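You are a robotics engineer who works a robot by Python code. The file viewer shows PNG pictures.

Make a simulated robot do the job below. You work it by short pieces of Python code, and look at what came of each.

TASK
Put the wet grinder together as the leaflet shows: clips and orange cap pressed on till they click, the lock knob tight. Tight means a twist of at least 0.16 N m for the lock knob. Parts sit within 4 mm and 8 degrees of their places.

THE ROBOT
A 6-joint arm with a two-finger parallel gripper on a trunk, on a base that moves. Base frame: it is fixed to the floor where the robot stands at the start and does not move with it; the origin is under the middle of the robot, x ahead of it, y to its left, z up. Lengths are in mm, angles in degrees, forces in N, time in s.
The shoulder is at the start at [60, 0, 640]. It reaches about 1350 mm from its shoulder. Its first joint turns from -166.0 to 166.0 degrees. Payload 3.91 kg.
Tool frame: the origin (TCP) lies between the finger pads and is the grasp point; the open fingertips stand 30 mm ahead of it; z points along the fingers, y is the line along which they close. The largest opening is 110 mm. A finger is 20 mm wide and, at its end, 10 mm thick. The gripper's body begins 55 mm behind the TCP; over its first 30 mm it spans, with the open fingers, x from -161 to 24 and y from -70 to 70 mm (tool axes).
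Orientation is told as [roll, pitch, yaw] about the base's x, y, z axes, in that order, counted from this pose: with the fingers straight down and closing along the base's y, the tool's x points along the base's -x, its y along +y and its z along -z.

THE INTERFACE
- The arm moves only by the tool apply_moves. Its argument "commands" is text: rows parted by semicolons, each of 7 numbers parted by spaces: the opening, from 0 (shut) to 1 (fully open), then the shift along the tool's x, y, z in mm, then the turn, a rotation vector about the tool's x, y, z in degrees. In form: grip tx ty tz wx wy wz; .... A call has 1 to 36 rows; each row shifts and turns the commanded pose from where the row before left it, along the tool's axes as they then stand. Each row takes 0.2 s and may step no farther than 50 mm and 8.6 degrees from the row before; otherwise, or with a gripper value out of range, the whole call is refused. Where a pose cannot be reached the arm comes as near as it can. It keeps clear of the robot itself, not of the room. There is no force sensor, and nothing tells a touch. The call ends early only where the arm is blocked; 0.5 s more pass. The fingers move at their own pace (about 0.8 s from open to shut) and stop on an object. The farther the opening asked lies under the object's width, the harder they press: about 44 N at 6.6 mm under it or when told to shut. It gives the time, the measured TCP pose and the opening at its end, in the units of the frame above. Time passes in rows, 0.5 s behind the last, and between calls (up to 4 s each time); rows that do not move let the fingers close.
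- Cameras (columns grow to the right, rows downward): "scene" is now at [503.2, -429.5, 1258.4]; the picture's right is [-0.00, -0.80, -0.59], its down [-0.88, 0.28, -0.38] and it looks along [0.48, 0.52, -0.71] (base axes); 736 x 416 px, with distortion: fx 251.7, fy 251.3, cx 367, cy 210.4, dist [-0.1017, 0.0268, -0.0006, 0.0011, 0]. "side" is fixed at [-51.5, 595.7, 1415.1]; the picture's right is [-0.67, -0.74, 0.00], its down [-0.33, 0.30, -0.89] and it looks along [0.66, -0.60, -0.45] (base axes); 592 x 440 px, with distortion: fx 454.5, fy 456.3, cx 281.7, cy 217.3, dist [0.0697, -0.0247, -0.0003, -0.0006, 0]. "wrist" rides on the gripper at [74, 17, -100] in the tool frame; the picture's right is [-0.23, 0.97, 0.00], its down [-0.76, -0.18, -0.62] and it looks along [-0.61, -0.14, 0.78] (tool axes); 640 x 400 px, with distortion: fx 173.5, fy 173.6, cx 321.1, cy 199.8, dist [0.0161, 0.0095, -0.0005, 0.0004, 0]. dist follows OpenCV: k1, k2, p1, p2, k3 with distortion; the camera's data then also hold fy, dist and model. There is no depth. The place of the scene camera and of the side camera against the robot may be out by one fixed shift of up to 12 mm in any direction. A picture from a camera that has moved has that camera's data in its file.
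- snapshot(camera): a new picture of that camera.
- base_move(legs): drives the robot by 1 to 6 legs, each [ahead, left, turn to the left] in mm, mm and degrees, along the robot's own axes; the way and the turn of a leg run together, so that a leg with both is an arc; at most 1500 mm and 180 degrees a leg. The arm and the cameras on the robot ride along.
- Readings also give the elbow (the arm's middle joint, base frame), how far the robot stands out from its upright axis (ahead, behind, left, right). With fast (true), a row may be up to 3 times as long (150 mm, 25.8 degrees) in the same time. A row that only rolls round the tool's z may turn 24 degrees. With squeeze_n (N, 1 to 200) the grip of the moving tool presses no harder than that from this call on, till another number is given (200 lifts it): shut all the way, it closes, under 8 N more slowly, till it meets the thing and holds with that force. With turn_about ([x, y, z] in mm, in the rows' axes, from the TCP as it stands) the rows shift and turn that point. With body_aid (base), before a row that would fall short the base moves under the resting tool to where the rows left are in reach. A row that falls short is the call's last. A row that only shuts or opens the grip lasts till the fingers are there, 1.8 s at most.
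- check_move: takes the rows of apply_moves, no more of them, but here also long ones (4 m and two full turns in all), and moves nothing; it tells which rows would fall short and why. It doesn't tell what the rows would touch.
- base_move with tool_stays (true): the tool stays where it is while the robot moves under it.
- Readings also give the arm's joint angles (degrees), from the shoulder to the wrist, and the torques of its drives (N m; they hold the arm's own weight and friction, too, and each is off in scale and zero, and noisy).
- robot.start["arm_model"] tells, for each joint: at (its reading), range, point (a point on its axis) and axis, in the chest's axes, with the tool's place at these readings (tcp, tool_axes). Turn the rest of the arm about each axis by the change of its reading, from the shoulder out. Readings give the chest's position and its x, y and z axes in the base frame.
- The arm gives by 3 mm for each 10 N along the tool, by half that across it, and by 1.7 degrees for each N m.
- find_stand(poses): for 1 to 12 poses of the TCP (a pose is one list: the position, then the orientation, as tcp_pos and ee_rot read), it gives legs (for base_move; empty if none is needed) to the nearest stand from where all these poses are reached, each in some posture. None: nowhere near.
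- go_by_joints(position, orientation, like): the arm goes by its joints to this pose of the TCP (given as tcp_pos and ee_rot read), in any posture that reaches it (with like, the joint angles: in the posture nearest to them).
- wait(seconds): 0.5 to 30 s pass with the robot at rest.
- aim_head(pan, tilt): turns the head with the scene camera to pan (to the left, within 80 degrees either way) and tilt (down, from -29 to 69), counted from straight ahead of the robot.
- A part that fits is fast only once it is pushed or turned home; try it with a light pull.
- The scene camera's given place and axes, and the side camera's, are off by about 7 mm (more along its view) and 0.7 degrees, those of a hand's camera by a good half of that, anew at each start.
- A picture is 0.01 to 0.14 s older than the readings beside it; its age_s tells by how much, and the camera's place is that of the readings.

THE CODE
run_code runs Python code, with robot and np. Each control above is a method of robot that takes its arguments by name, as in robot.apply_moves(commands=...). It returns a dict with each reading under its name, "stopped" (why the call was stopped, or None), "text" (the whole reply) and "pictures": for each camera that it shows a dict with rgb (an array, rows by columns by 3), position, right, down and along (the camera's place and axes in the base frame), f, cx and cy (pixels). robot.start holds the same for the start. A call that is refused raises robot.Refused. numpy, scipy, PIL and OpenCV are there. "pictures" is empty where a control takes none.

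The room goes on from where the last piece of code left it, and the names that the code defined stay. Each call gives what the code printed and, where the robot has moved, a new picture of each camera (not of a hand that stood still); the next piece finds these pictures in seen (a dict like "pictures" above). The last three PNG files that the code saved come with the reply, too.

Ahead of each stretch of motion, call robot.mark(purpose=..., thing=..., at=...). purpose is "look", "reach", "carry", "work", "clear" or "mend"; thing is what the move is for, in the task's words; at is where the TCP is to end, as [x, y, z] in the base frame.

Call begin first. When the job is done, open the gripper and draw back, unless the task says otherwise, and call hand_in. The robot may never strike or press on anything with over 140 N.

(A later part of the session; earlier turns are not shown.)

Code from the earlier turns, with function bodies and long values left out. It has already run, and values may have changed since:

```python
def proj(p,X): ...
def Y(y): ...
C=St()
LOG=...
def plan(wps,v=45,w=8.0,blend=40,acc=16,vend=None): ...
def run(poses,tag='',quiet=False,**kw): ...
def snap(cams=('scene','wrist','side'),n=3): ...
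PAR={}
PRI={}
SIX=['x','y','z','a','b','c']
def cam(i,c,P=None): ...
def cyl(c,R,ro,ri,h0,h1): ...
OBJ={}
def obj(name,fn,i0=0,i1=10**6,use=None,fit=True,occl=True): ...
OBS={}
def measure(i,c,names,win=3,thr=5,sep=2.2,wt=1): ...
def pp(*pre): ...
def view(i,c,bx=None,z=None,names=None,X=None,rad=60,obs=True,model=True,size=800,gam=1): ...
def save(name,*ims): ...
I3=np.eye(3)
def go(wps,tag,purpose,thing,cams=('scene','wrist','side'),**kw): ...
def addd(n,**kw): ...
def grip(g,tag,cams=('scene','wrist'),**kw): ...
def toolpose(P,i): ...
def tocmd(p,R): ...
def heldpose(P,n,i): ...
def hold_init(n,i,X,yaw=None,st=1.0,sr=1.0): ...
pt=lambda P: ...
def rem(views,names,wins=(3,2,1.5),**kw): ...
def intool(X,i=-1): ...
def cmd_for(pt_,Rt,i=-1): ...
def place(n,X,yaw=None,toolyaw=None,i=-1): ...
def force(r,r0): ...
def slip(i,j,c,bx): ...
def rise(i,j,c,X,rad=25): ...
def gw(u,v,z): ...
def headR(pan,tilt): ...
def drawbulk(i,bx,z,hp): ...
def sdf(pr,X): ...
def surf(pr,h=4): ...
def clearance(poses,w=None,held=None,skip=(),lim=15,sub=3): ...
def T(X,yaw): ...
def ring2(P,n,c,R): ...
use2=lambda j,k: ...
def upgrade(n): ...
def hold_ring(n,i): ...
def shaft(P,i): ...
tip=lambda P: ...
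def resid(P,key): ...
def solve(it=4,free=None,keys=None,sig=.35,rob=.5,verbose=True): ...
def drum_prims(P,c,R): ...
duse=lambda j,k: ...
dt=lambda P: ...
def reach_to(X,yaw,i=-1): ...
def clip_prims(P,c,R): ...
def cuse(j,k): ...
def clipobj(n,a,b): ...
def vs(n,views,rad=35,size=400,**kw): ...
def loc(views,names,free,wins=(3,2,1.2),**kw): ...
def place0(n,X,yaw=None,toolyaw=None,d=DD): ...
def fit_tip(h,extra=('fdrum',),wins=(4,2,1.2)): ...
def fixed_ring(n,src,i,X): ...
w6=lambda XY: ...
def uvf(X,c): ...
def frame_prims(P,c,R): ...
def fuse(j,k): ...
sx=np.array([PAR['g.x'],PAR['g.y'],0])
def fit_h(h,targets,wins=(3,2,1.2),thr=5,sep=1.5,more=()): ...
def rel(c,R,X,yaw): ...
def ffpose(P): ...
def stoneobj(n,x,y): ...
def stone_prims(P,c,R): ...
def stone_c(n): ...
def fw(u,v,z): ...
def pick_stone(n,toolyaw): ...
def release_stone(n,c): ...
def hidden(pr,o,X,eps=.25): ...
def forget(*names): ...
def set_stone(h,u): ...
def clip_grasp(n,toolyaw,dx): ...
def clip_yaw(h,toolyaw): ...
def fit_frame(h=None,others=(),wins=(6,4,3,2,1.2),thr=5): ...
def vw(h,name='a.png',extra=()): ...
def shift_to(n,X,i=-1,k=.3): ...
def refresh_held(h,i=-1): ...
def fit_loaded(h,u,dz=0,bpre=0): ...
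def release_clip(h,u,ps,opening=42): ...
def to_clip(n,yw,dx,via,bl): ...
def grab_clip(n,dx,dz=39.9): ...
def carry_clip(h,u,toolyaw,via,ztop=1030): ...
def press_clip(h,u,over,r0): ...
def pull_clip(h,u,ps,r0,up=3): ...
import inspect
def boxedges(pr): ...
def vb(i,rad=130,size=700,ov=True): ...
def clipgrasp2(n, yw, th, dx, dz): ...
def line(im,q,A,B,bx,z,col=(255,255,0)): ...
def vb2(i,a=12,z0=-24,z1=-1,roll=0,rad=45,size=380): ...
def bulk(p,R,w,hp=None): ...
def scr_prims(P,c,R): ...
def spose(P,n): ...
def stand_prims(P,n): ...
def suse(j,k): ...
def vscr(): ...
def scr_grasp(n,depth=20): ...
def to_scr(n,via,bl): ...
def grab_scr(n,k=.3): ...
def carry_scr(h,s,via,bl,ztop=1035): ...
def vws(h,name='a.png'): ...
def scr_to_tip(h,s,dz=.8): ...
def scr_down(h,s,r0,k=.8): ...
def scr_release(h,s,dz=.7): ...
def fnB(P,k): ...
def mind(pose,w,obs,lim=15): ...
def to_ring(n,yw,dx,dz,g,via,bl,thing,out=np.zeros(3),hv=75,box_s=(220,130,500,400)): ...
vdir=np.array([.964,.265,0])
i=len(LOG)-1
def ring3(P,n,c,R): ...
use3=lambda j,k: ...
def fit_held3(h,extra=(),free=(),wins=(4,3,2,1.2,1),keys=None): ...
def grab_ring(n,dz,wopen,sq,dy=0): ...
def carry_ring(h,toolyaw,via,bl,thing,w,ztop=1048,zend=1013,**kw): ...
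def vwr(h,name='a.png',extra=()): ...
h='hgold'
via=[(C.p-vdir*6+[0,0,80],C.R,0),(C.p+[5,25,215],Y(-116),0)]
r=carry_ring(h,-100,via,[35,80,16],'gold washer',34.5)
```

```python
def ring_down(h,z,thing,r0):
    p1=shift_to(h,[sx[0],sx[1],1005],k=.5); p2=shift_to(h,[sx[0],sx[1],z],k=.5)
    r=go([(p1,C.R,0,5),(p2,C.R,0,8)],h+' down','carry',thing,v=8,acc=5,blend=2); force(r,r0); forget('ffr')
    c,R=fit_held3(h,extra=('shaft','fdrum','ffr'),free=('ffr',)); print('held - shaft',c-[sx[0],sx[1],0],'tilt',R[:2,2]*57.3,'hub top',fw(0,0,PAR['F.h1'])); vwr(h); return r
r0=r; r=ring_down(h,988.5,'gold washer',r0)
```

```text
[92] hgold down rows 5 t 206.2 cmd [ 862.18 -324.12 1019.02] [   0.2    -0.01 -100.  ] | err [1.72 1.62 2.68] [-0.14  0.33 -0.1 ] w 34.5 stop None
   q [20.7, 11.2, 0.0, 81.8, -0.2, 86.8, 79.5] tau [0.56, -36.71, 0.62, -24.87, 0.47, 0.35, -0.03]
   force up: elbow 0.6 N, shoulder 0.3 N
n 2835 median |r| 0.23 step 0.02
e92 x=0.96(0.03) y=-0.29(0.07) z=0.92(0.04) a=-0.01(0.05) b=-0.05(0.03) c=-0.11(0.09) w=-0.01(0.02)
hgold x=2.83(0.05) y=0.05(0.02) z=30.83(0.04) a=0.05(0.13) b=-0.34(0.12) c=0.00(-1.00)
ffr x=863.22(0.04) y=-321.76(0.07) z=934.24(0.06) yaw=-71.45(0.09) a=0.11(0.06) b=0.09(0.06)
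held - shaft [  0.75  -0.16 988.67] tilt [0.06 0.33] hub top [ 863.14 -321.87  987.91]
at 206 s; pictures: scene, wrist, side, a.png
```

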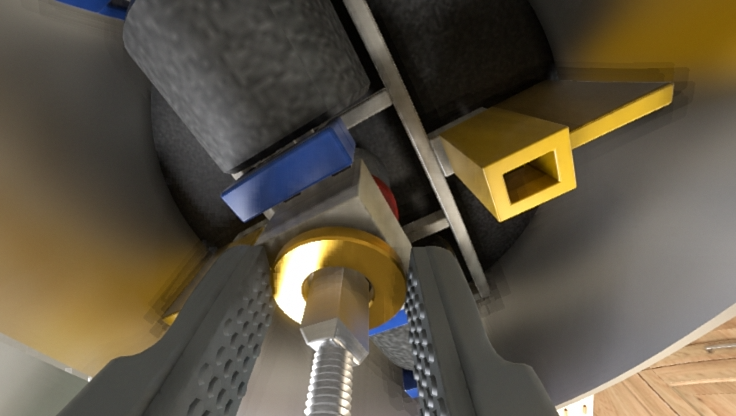

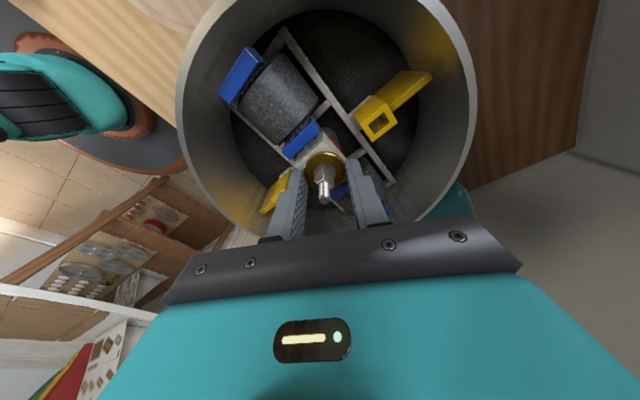

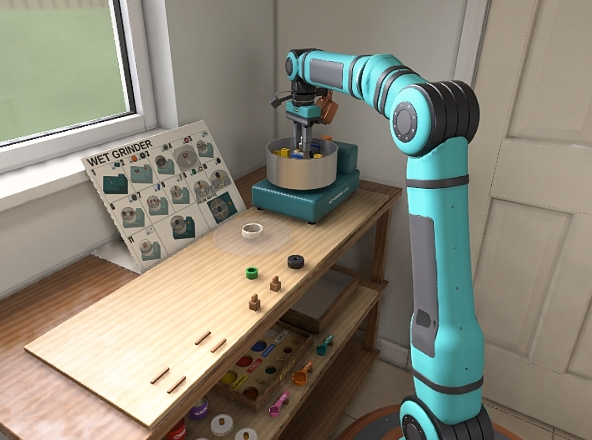

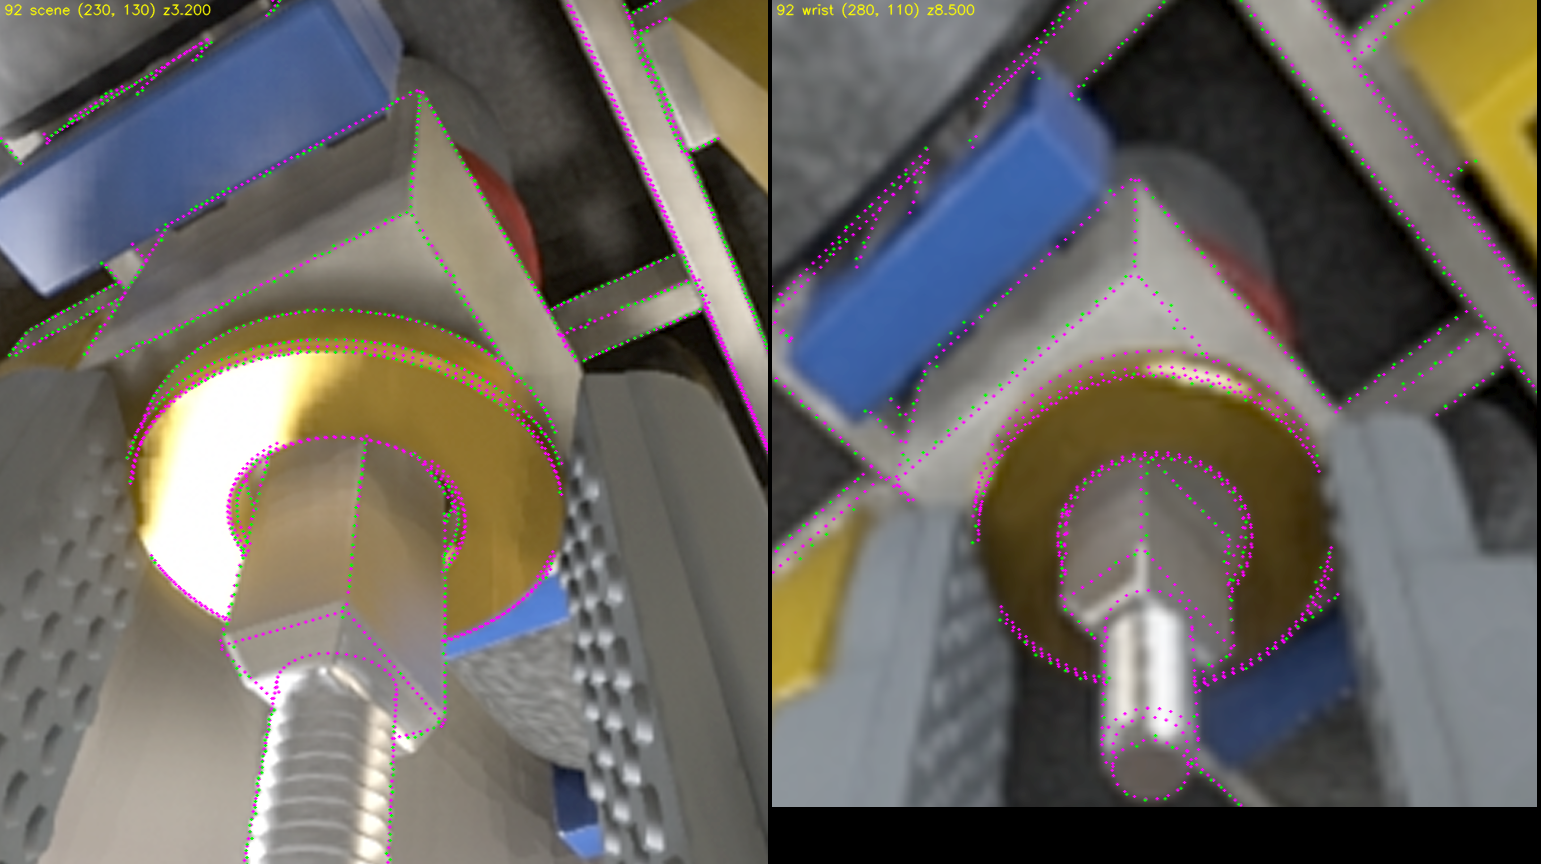

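```python
def release_ring(h,n,z,opening,thing,dz=.4):
    pn=C.p-[0,0,dz]; robot.mark(purpose='clear',thing=thing,at=[float(x) for x in pn])
    r=run([(pn,C.R,opening/110)],n+' released',squeeze_n=200); snap(); i=len(LOG)-1
    OBJ[h]['i1']=i-1; f='f'+n; addd(f,x=(sx[0],1.5),y=(sx[1],1.5),z=(z,1.5))
    obj(f,lambda P,k:ring3(P,n,[P[f+'.x'],P[f+'.y'],P[f+'.z']],I3),i0=i,use=use3); forget('ffr')
    for win in(4,3,2,1.2):
        for c in('scene','wrist'): measure(i,c,[f,'pads','shaft','fdrum','ffr'],win,sep=1.2,thr=4)
        solve(3,free=lambda x:x.split('.')[0] in('e%d'%i,f,'ffr'),keys=[k for k in OBS if k[0]==i],rob=max(.5,win/3),verbose=win<1.5)
    pp(f,'ffr'); vwr(f,'b.png')
release_ring(h,'gold',988.2,44,'gold washer')
addd('green',ch=(.55,.2)); PAR['green.ro']=13.85; PAR['green.ri']=8.95; PAR['green.h']=17.8
obj('green',lambda P,k:ring3(P,'green',[P['green.x'],P['green.y'],P['board.z']],I3),use=use3); forget('green')
loc([(77,'scene'),(77,'wrist'),(78,'scene'),(83,'wrist'),(3,'scene')],['green'],['green'],wins=(2,1.2),sep=1.2); pp('green')
g=42/110
via=[(C.p+[0,0,58],C.R,44/110),(*T([780,-175,1065],-88),g)]
r=to_ring('green',-75,0,36,g,via,[16,90,40],'green sleeve')
```

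```text
[93] gold released rows 1 t 206.8 cmd [ 862.18 -324.12 1018.62] [   0.2    -0.01 -100.  ] | err [1.02 1.62 2.38] [-0.04  0.31 -0.1 ] w 43.6 stop None
   q [20.8, 11.2, 0.0, 81.9, -0.1, 86.8, 79.4] tau [0.24, -36.28, 0.87, -24.51, 0.32, 0.15, 0.05]
n 2236 median |r| 0.24 step 0.04
fgold x=863.59(0.03) y=-321.26(0.07) z=988.97(0.08)
ffr x=863.19(0.03) y=-321.69(0.05) z=934.60(0.05) yaw=-71.40(0.09) a=-0.07(0.05) b=-0.30(0.04)
n 404 median |r| 0.28 step 0.01
green x=654.06(0.06) y=42.73(0.05) ro=13.79(0.03) ri=9.12(0.04) h=17.99(0.06) do=0.15(0.03) di=-0.20(0.14) ch=0.56(0.02)
clearance (18 rows): finger-ffr 3.0@0; finger-fgold 3.6@0; finger-board 5.8@17; finger-green 7.1@17; finger-fcC 9.2@0; finger-fcD 11.5@0; finger-fsB 13.5@0; finger-shaft 14.6@0
[94] at green rows 18 t 211.6 cmd [654.04  42.69 846.43] [  0.18  -0.09 -75.  ] | err [0.56 0.51 2.17] [-0.03  0.07 -0.1 ] w 42.9 stop None
   q [-14.1, -9.1, 0.0, 122.8, -0.1, 66.2, 89.3] tau [1.96, -15.22, 0.93, -24.53, 0.34, 0.24, -0.01]
n 554 median |r| 0.18 step 0.00
e94 x=1.48(0.04) y=0.18(0.05) z=0.78(0.04) a=-0.08(0.07) b=-0.13(0.08) c=-0.09(0.09) w=-0.13(0.01)
bottom in tool [ 0.22 -1.35 36.78]
at 212 s; pictures: scene, wrist, side, b.png, a.png
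```

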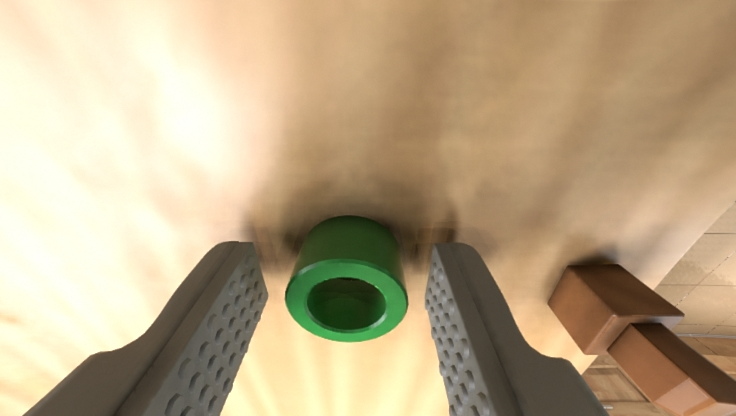

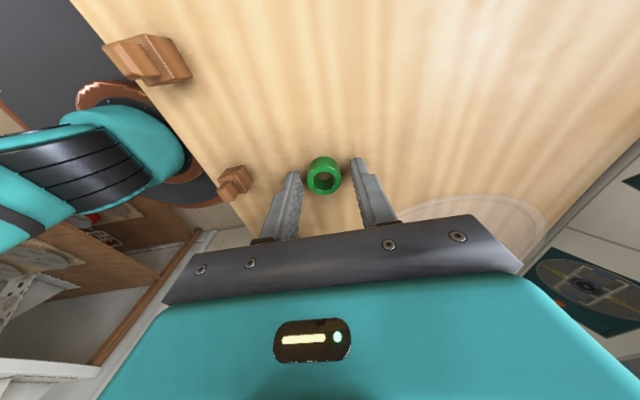

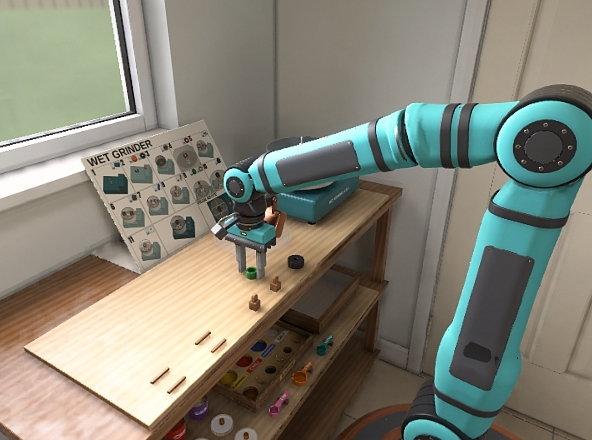

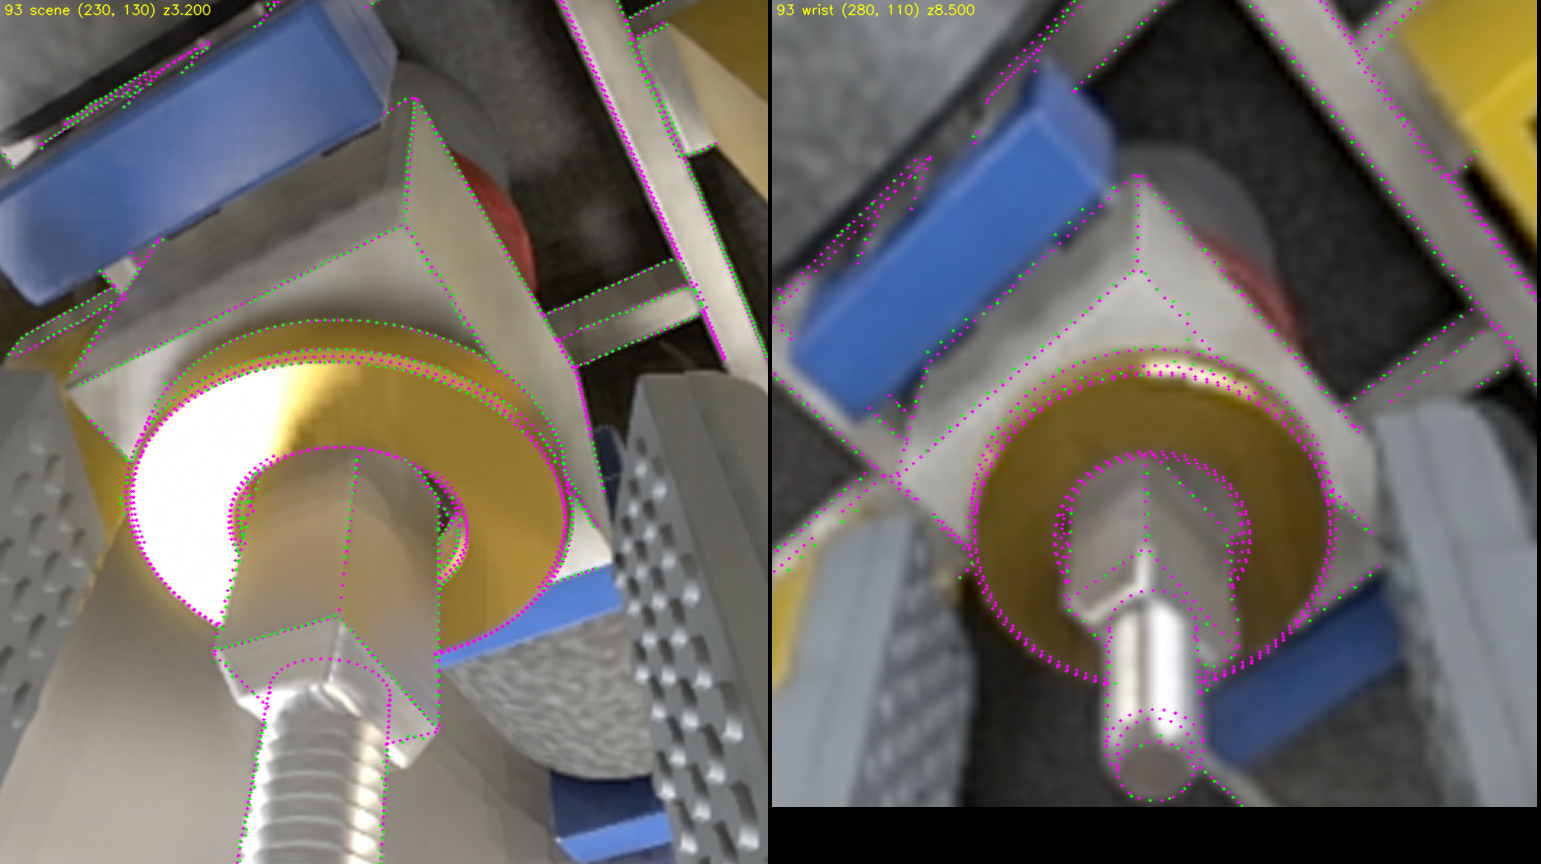

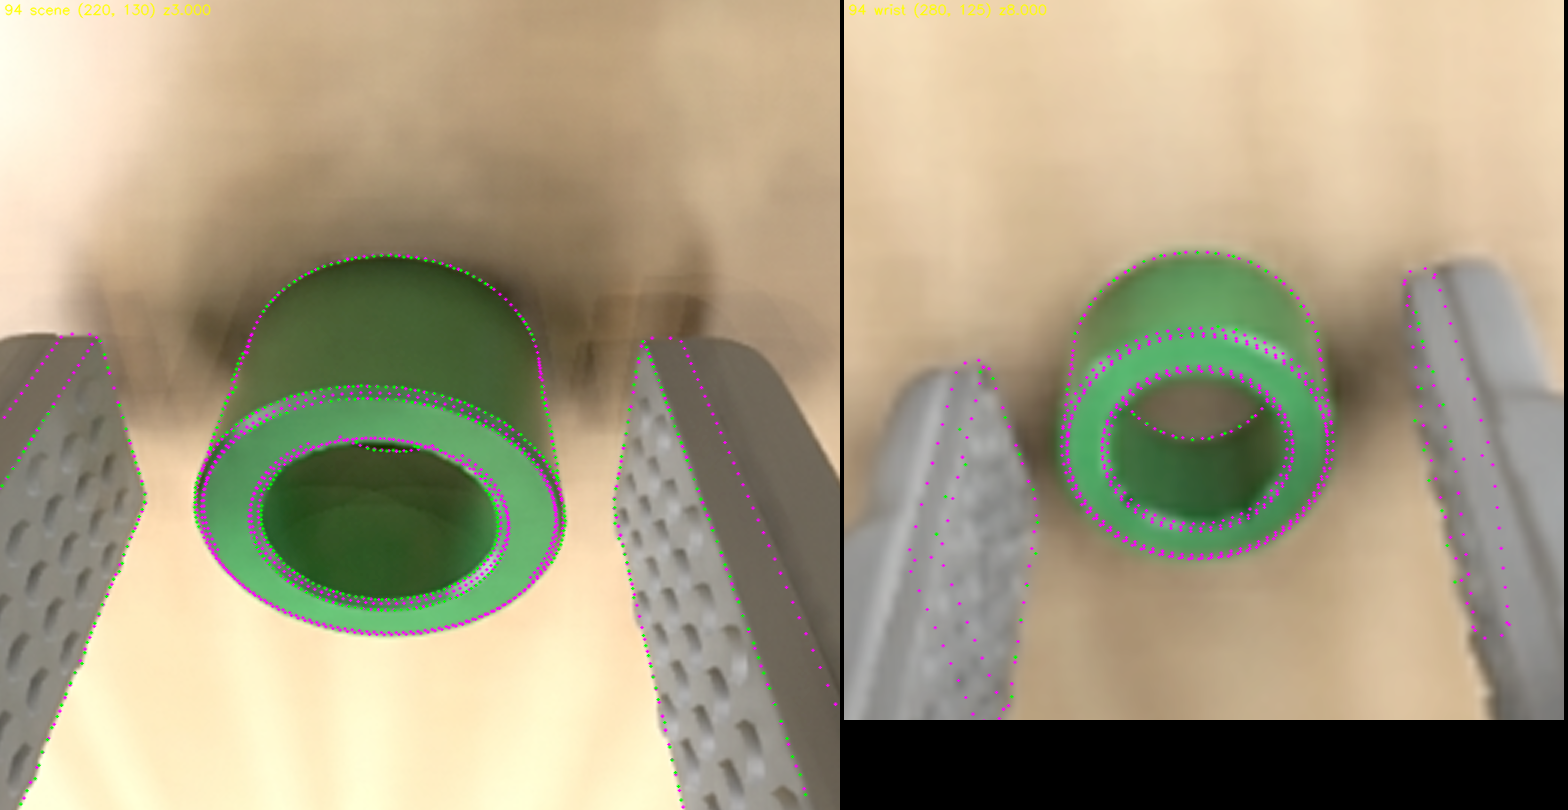

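```python
r=grab_ring('green',.8,42,200,dy=-.9); assert 25<r['gripper_width']<29
h='hgreen'
via=[(C.p+[0,0,50],C.R,0),(C.p+[55,-95,215],C.R,0)]
r=carry_ring(h,-75,via,[30,90,16],'green sleeve',27,ztop=1046)
```

```text
[95] green gripped rows 3 t 212.4 cmd [653.17  42.46 845.63] [  0.18  -0.09 -75.  ] | err [1.23 1.94 2.47] [-0.05  0.17 -0.1 ] w 26.6 stop None
   q [-14.0, -9.2, 0.0, 122.9, -0.1, 66.2, 89.3] tau [1.08, -14.98, 0.75, -24.63, 0.26, 0.33, 0.12]
n 488 median |r| 0.25 step 0.00
e95 x=0.51(0.48) y=0.06(0.48) z=0.36(0.48) a=-0.06(0.10) b=-0.11(0.09) c=-0.14(0.09) w=0.09(0.02)
hgreen x=0.13(0.07) y=0.02(0.06) z=35.48(0.05) a=-0.11(0.18) b=-0.12(0.12) c=0.00(-1.00)
clearance (17 rows): held-board 2.9@0; held-shaft 4.9@16; finger-board 8.0@0; finger-shaft 9.5@16
[96] hgreen on tip rows 17 t 216.7 cmd [ 862.68 -321.59 1048.91] [  0.18  -0.09 -75.  ] | err [ 0.12 -0.31  2.79] [-0.05  0.17 -0.1 ] w 26.6 stop None
   q [20.7, 11.3, 0.0, 78.5, -0.1, 89.9, 54.5] tau [0.37, -35.79, 0.29, -25.61, 0.38, 0.21, 0.09]
n 2730 median |r| 0.21 step 0.00
e96 x=0.20(0.04) y=-1.97(0.06) z=1.23(0.03) a=-0.03(0.03) b=-0.07(0.02) c=-0.15(0.09) w=0.04(0.02)
hgreen x=0.23(0.05) y=0.11(0.04) z=35.51(0.04) a=-0.31(0.14) b=0.01(0.10) c=0.00(-1.00)
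ffr x=863.37(0.04) y=-321.69(0.05) z=934.84(0.07) yaw=-71.45(0.10) a=0.18(0.05) b=-0.02(0.06)
held - shaft [   0.11   -1.87 1014.2 ] tilt [-0.37 -0.06]
at 217 s; pictures: scene, wrist, side, b.png, a.png
```

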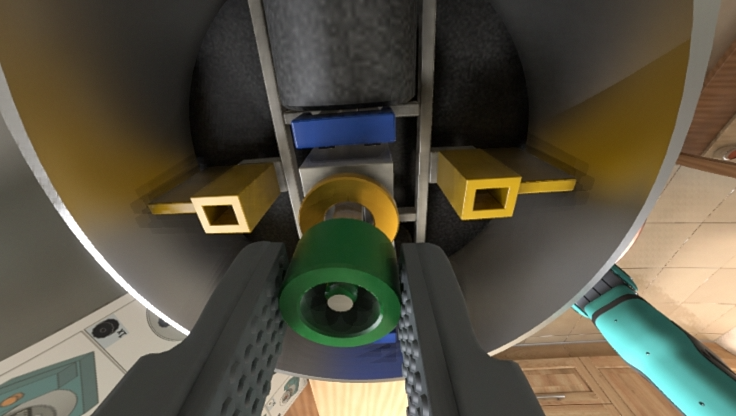

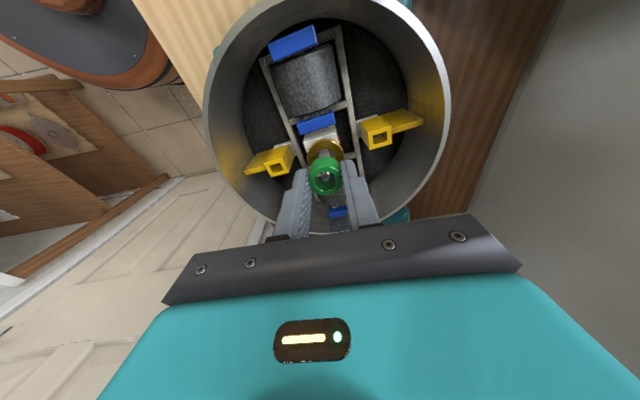

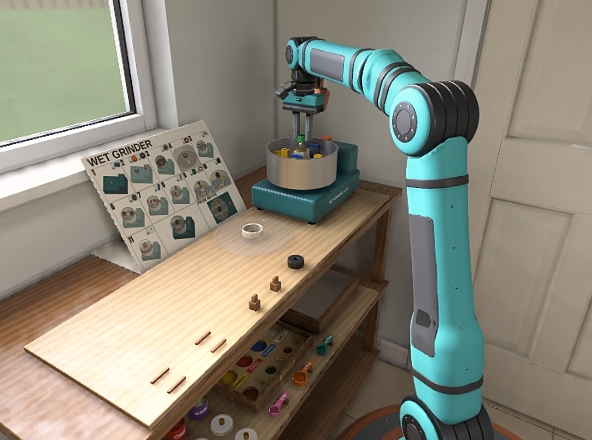

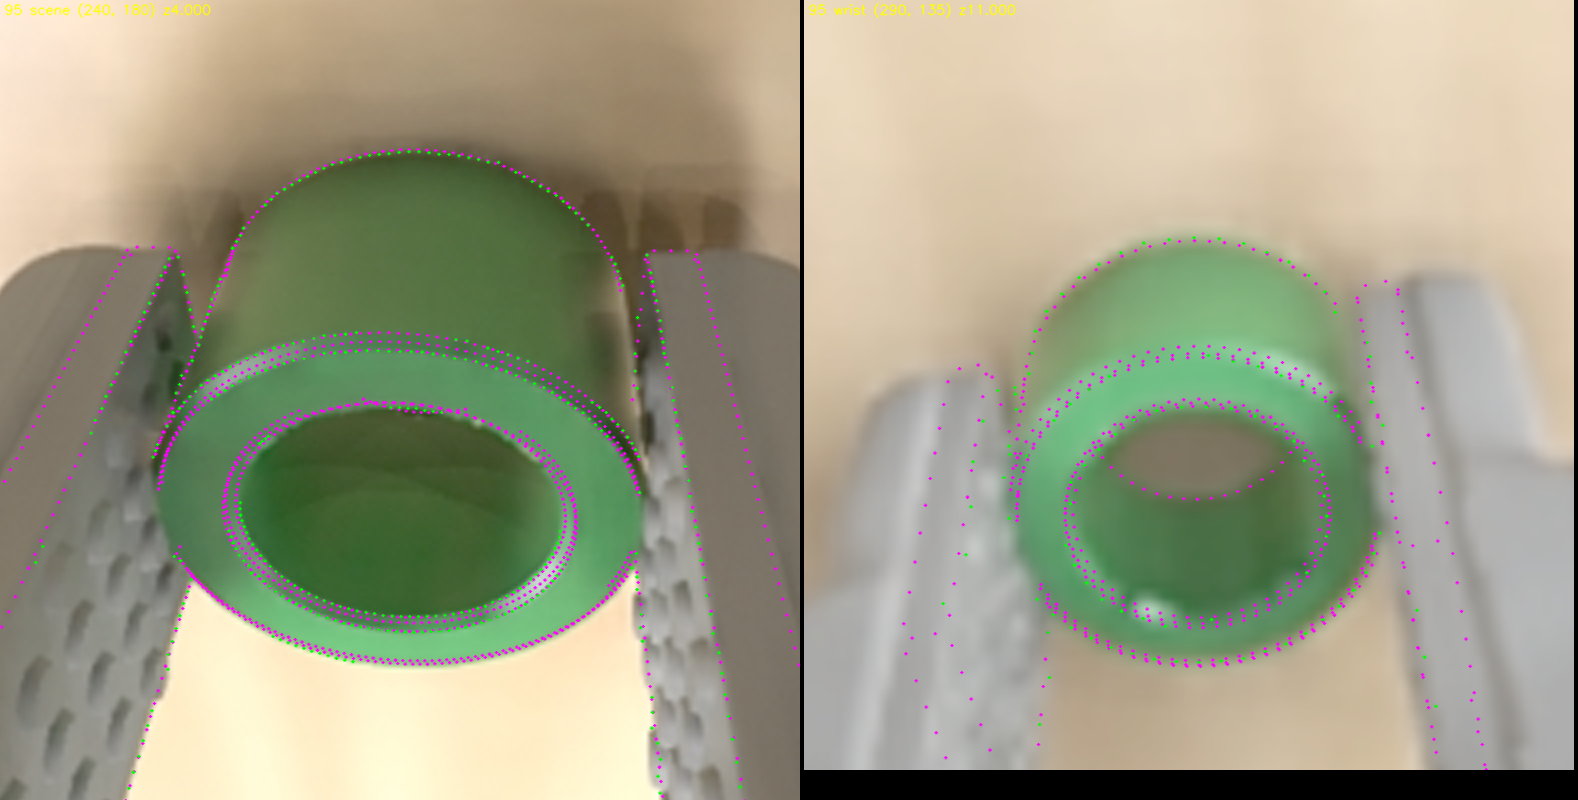

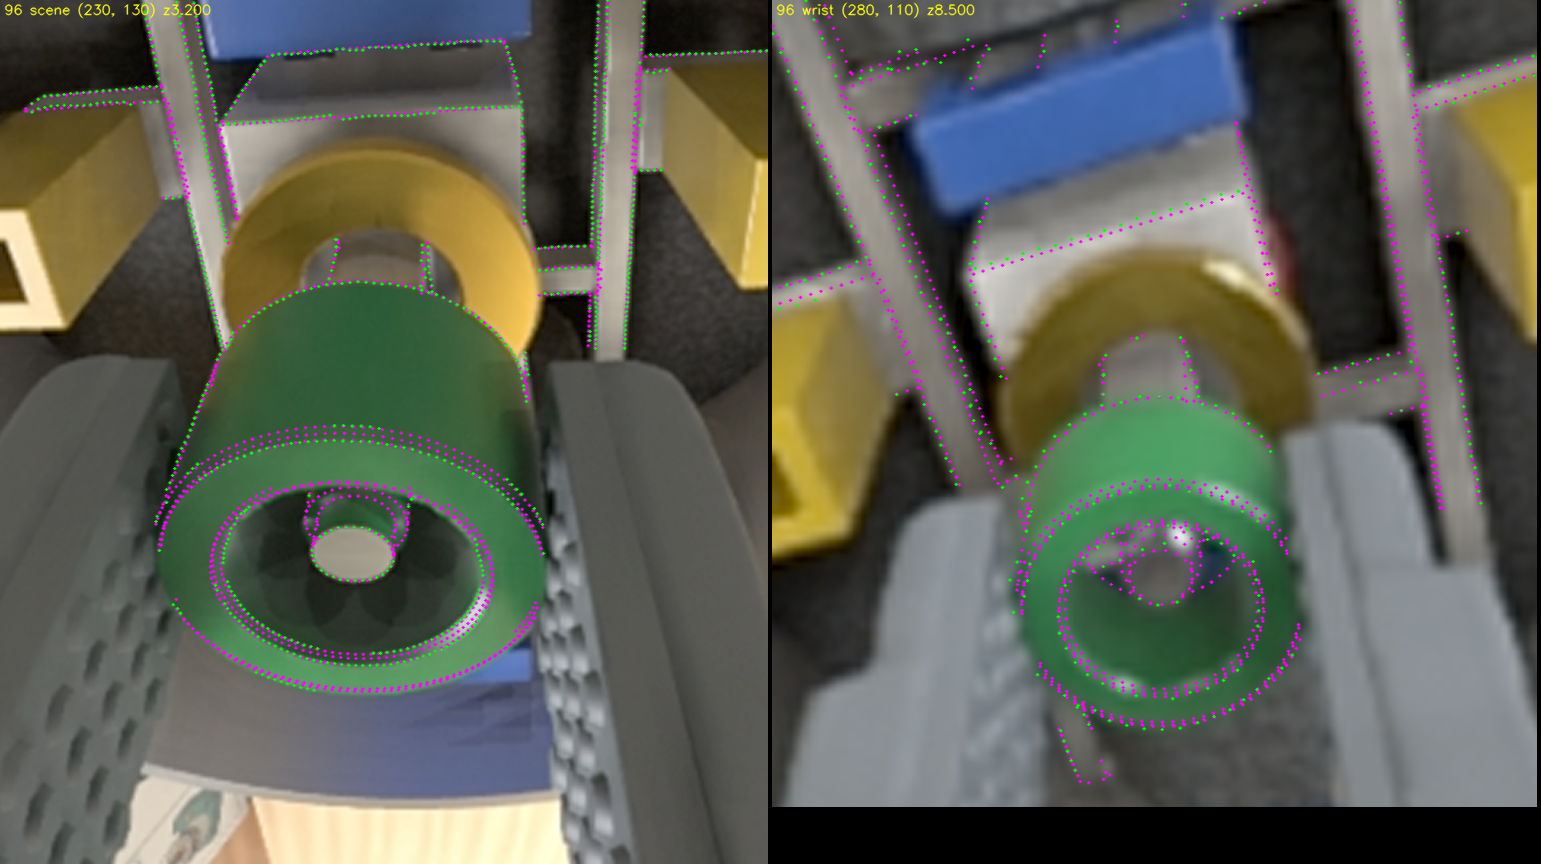

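```python
r0=r
p1=shift_to(h,[sx[0],sx[1],1010.5],k=.5); p2=shift_to(h,[sx[0],sx[1],1005],k=.5)
r=go([(p1,C.R,0,4),(p2,C.R,0,4)],'green on shoulder','carry','green sleeve',v=5,acc=5,blend=1); force(r,r0); forget('ffr')
c,R=fit_held3(h,extra=('shaft','fdrum','ffr','fgold'),free=('ffr',)); d=c-[sx[0],sx[1],0]; print('held - shaft',d)
assert d[2]<1006.5 and np.hypot(*d[:2])<1.4
p2=shift_to(h,[sx[0],sx[1],993.2],k=.6)
r=go([(p2,C.R,0,7)],'green down','carry','green sleeve',v=7,acc=5); force(r,r0); forget('ffr')
c,R=fit_held3(h,extra=('shaft','fdrum','ffr','fgold'),free=('ffr',)); print('held - shaft',c-[sx[0],sx[1],0]); vwr(h,extra=('fgold',))
```

```text
[97] green on shoulder rows 3 t 217.8 cmd [ 862.71 -320.71 1040.33] [  0.18  -0.09 -75.  ] | err [0.59 0.81 2.37] [-0.05  0.17 -0.1 ] w 26.6 stop None
   q [20.5, 11.2, 0.0, 79.6, -0.1, 89.0, 54.6] tau [0.48, -36.53, 0.42, -25.49, 0.36, 0.42, 0.13]
   force up: elbow 0.2 N, shoulder -1.0 N
n 2875 median |r| 0.27 step 0.01
e97 x=-0.29(0.03) y=0.06(0.05) z=0.82(0.04) a=-0.31(0.04) b=-0.37(0.03) c=-0.10(0.09) w=0.04(0.02)
hgreen x=0.23(0.04) y=0.12(0.03) z=35.50(0.03) a=-0.31(0.11) b=0.02(0.08) c=0.00(-1.00)
ffr x=863.71(0.05) y=-321.42(0.06) z=933.75(0.07) yaw=-71.44(0.10) a=0.42(0.05) b=-0.39(0.06)
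held - shaft [  -0.2     0.87 1005.21]
[98] green down rows 3 t 218.9 cmd [ 862.83 -321.57 1028.64] [  0.18  -0.09 -75.  ] | err [0.87 1.47 2.16] [-0.03  0.07 -0.1 ] w 26.6 stop None
   q [20.6, 11.1, 0.0, 80.9, -0.1, 87.7, 54.6] tau [1.18, -37.05, -0.17, -25.48, 0.38, 0.11, 0.01]
   force up: elbow 0.2 N, shoulder -1.8 N
n 3329 median |r| 0.23 step 0.00
e98 x=0.18(0.02) y=-0.51(0.03) z=1.11(0.02) a=-0.04(0.03) b=-0.05(0.01) c=-0.07(0.09) w=0.02(0.02)
hgreen x=0.21(0.04) y=0.11(0.03) z=35.50(0.03) a=-0.30(0.10) b=-0.02(0.08) c=0.00(-1.00)
ffr x=863.27(0.03) y=-321.63(0.05) z=934.69(0.05) yaw=-71.41(0.09) a=0.16(0.04) b=-0.07(0.05)
held - shaft [  0.15  -0.41 993.82]
at 219 s; pictures: scene, wrist, side, a.png
```

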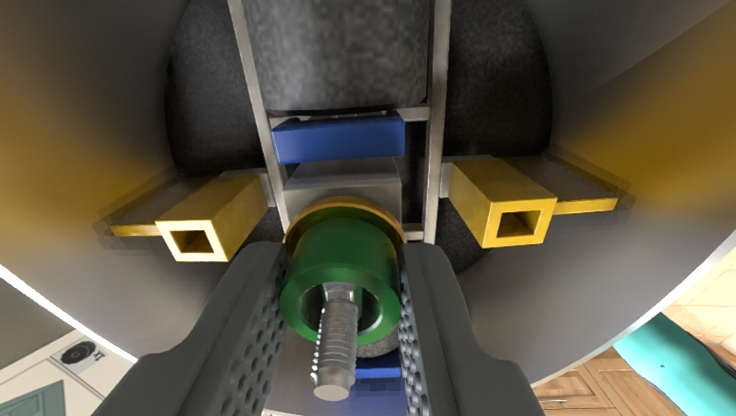

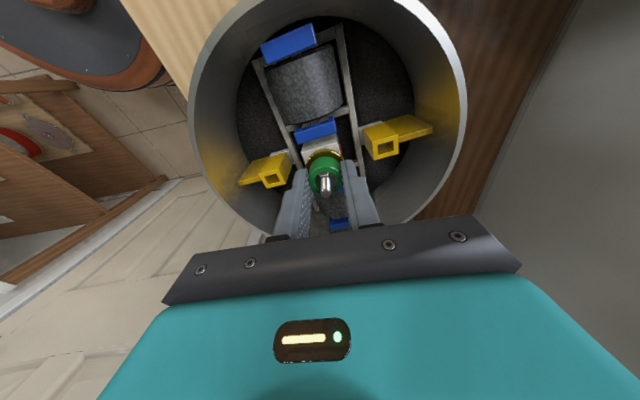

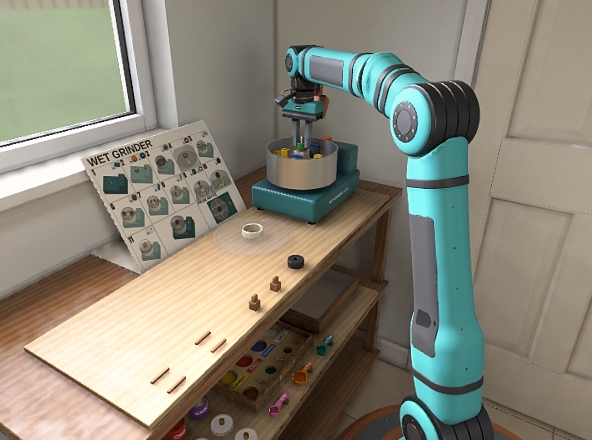

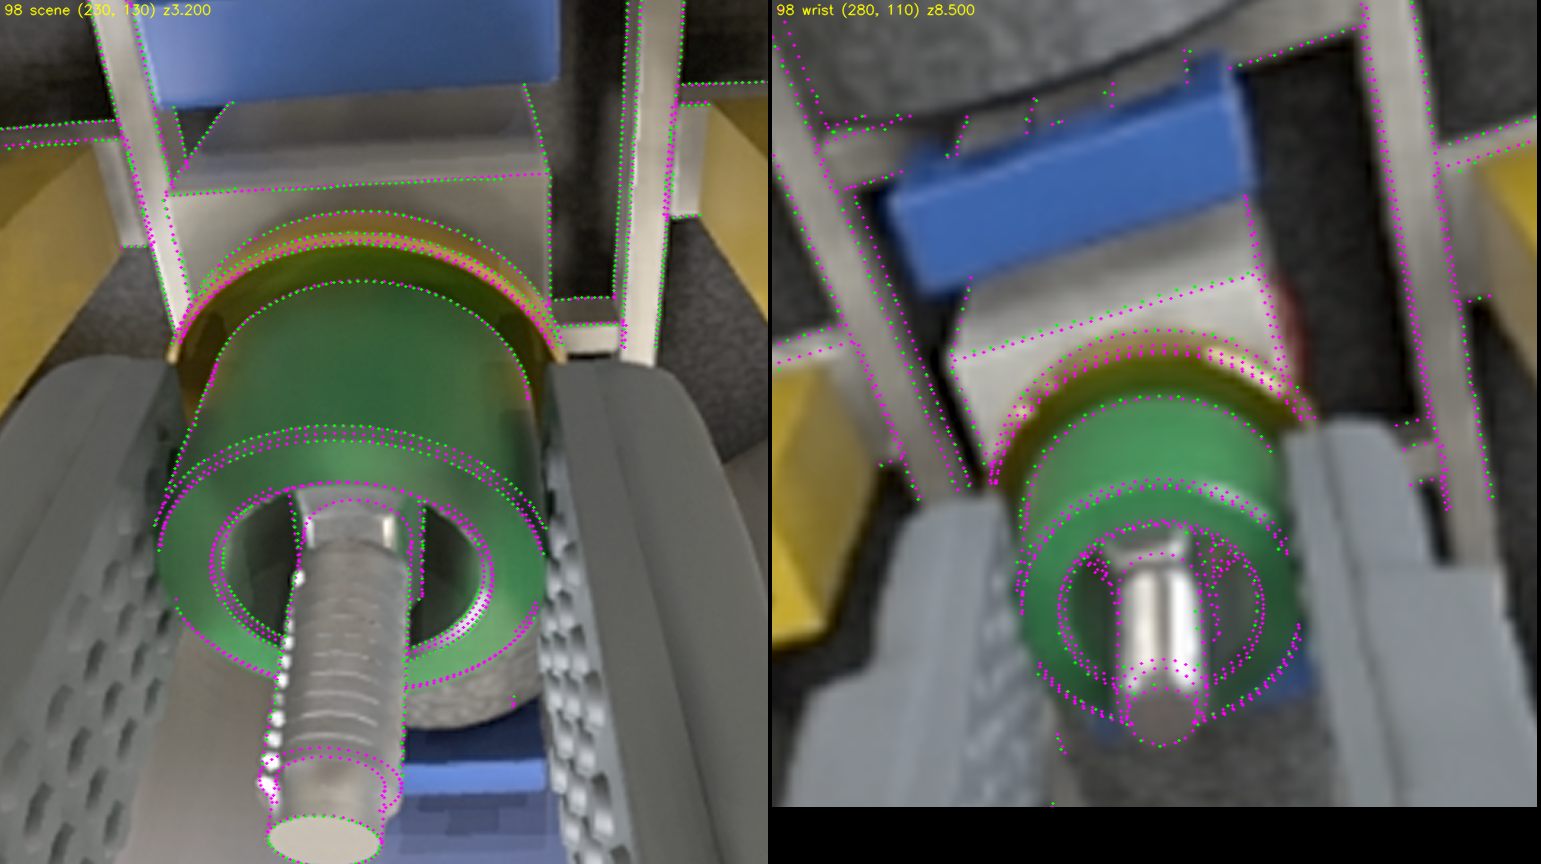

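```python
release_ring(h,'green',993.3,38,'green sleeve',dz=.5)
pp('knob'); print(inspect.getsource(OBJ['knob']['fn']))
X=np.array([PAR['knob.x'],PAR['knob.y'],822])
L=[]
for i in range(len(LOG)):
    for c in LOG[i]['pics']:
        q=cam(i,c); d=(X-q['position'])@q['along']; uv=proj(q,X)[0]; H,W=q['rgb'].shape[:2]; dist=np.linalg.norm(X-q['position'])
        if c!='side' and d>.35*dist and 0<uv[0]<W and 0<uv[1]<H and dist<300: L.append((round(dist),i,c,uv.round(0)))
print(sorted(L,key=lambda x:x[0]))
save('a.png',view(25,'wrist',X=X,rad=36,size=700,model=False,gam=.5),view(63,'wrist',X=X,rad=36,size=700,model=False,gam=.5))
save('c.png',view(63,'scene',(230,290,400,416),z=4.5,model=False,gam=.5),view(3,'scene',X=X,rad=36,size=700,model=False,gam=.5))
```

```text
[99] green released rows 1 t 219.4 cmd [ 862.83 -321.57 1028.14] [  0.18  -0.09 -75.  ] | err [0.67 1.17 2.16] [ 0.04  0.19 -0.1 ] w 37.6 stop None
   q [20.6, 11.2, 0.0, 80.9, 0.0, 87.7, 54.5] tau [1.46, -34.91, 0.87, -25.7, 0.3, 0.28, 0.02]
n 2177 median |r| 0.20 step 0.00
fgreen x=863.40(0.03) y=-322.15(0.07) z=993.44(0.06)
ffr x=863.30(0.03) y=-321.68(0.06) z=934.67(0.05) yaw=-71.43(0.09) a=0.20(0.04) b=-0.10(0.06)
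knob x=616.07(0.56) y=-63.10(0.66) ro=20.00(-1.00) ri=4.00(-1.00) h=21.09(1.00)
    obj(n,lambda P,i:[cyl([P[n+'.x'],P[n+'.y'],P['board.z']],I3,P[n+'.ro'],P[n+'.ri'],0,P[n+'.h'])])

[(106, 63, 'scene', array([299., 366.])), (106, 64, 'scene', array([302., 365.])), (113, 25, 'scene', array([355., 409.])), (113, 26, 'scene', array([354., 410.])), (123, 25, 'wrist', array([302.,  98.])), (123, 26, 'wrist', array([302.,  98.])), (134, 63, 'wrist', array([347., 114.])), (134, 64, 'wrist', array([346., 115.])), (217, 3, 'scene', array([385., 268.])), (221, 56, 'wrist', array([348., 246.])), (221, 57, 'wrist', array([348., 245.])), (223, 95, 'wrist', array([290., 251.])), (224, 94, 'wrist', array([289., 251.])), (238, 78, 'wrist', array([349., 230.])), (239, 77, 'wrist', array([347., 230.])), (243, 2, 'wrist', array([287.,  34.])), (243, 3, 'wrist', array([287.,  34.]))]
at 219 s; pictures: scene, wrist, side, b.png, a.png, c.png
```

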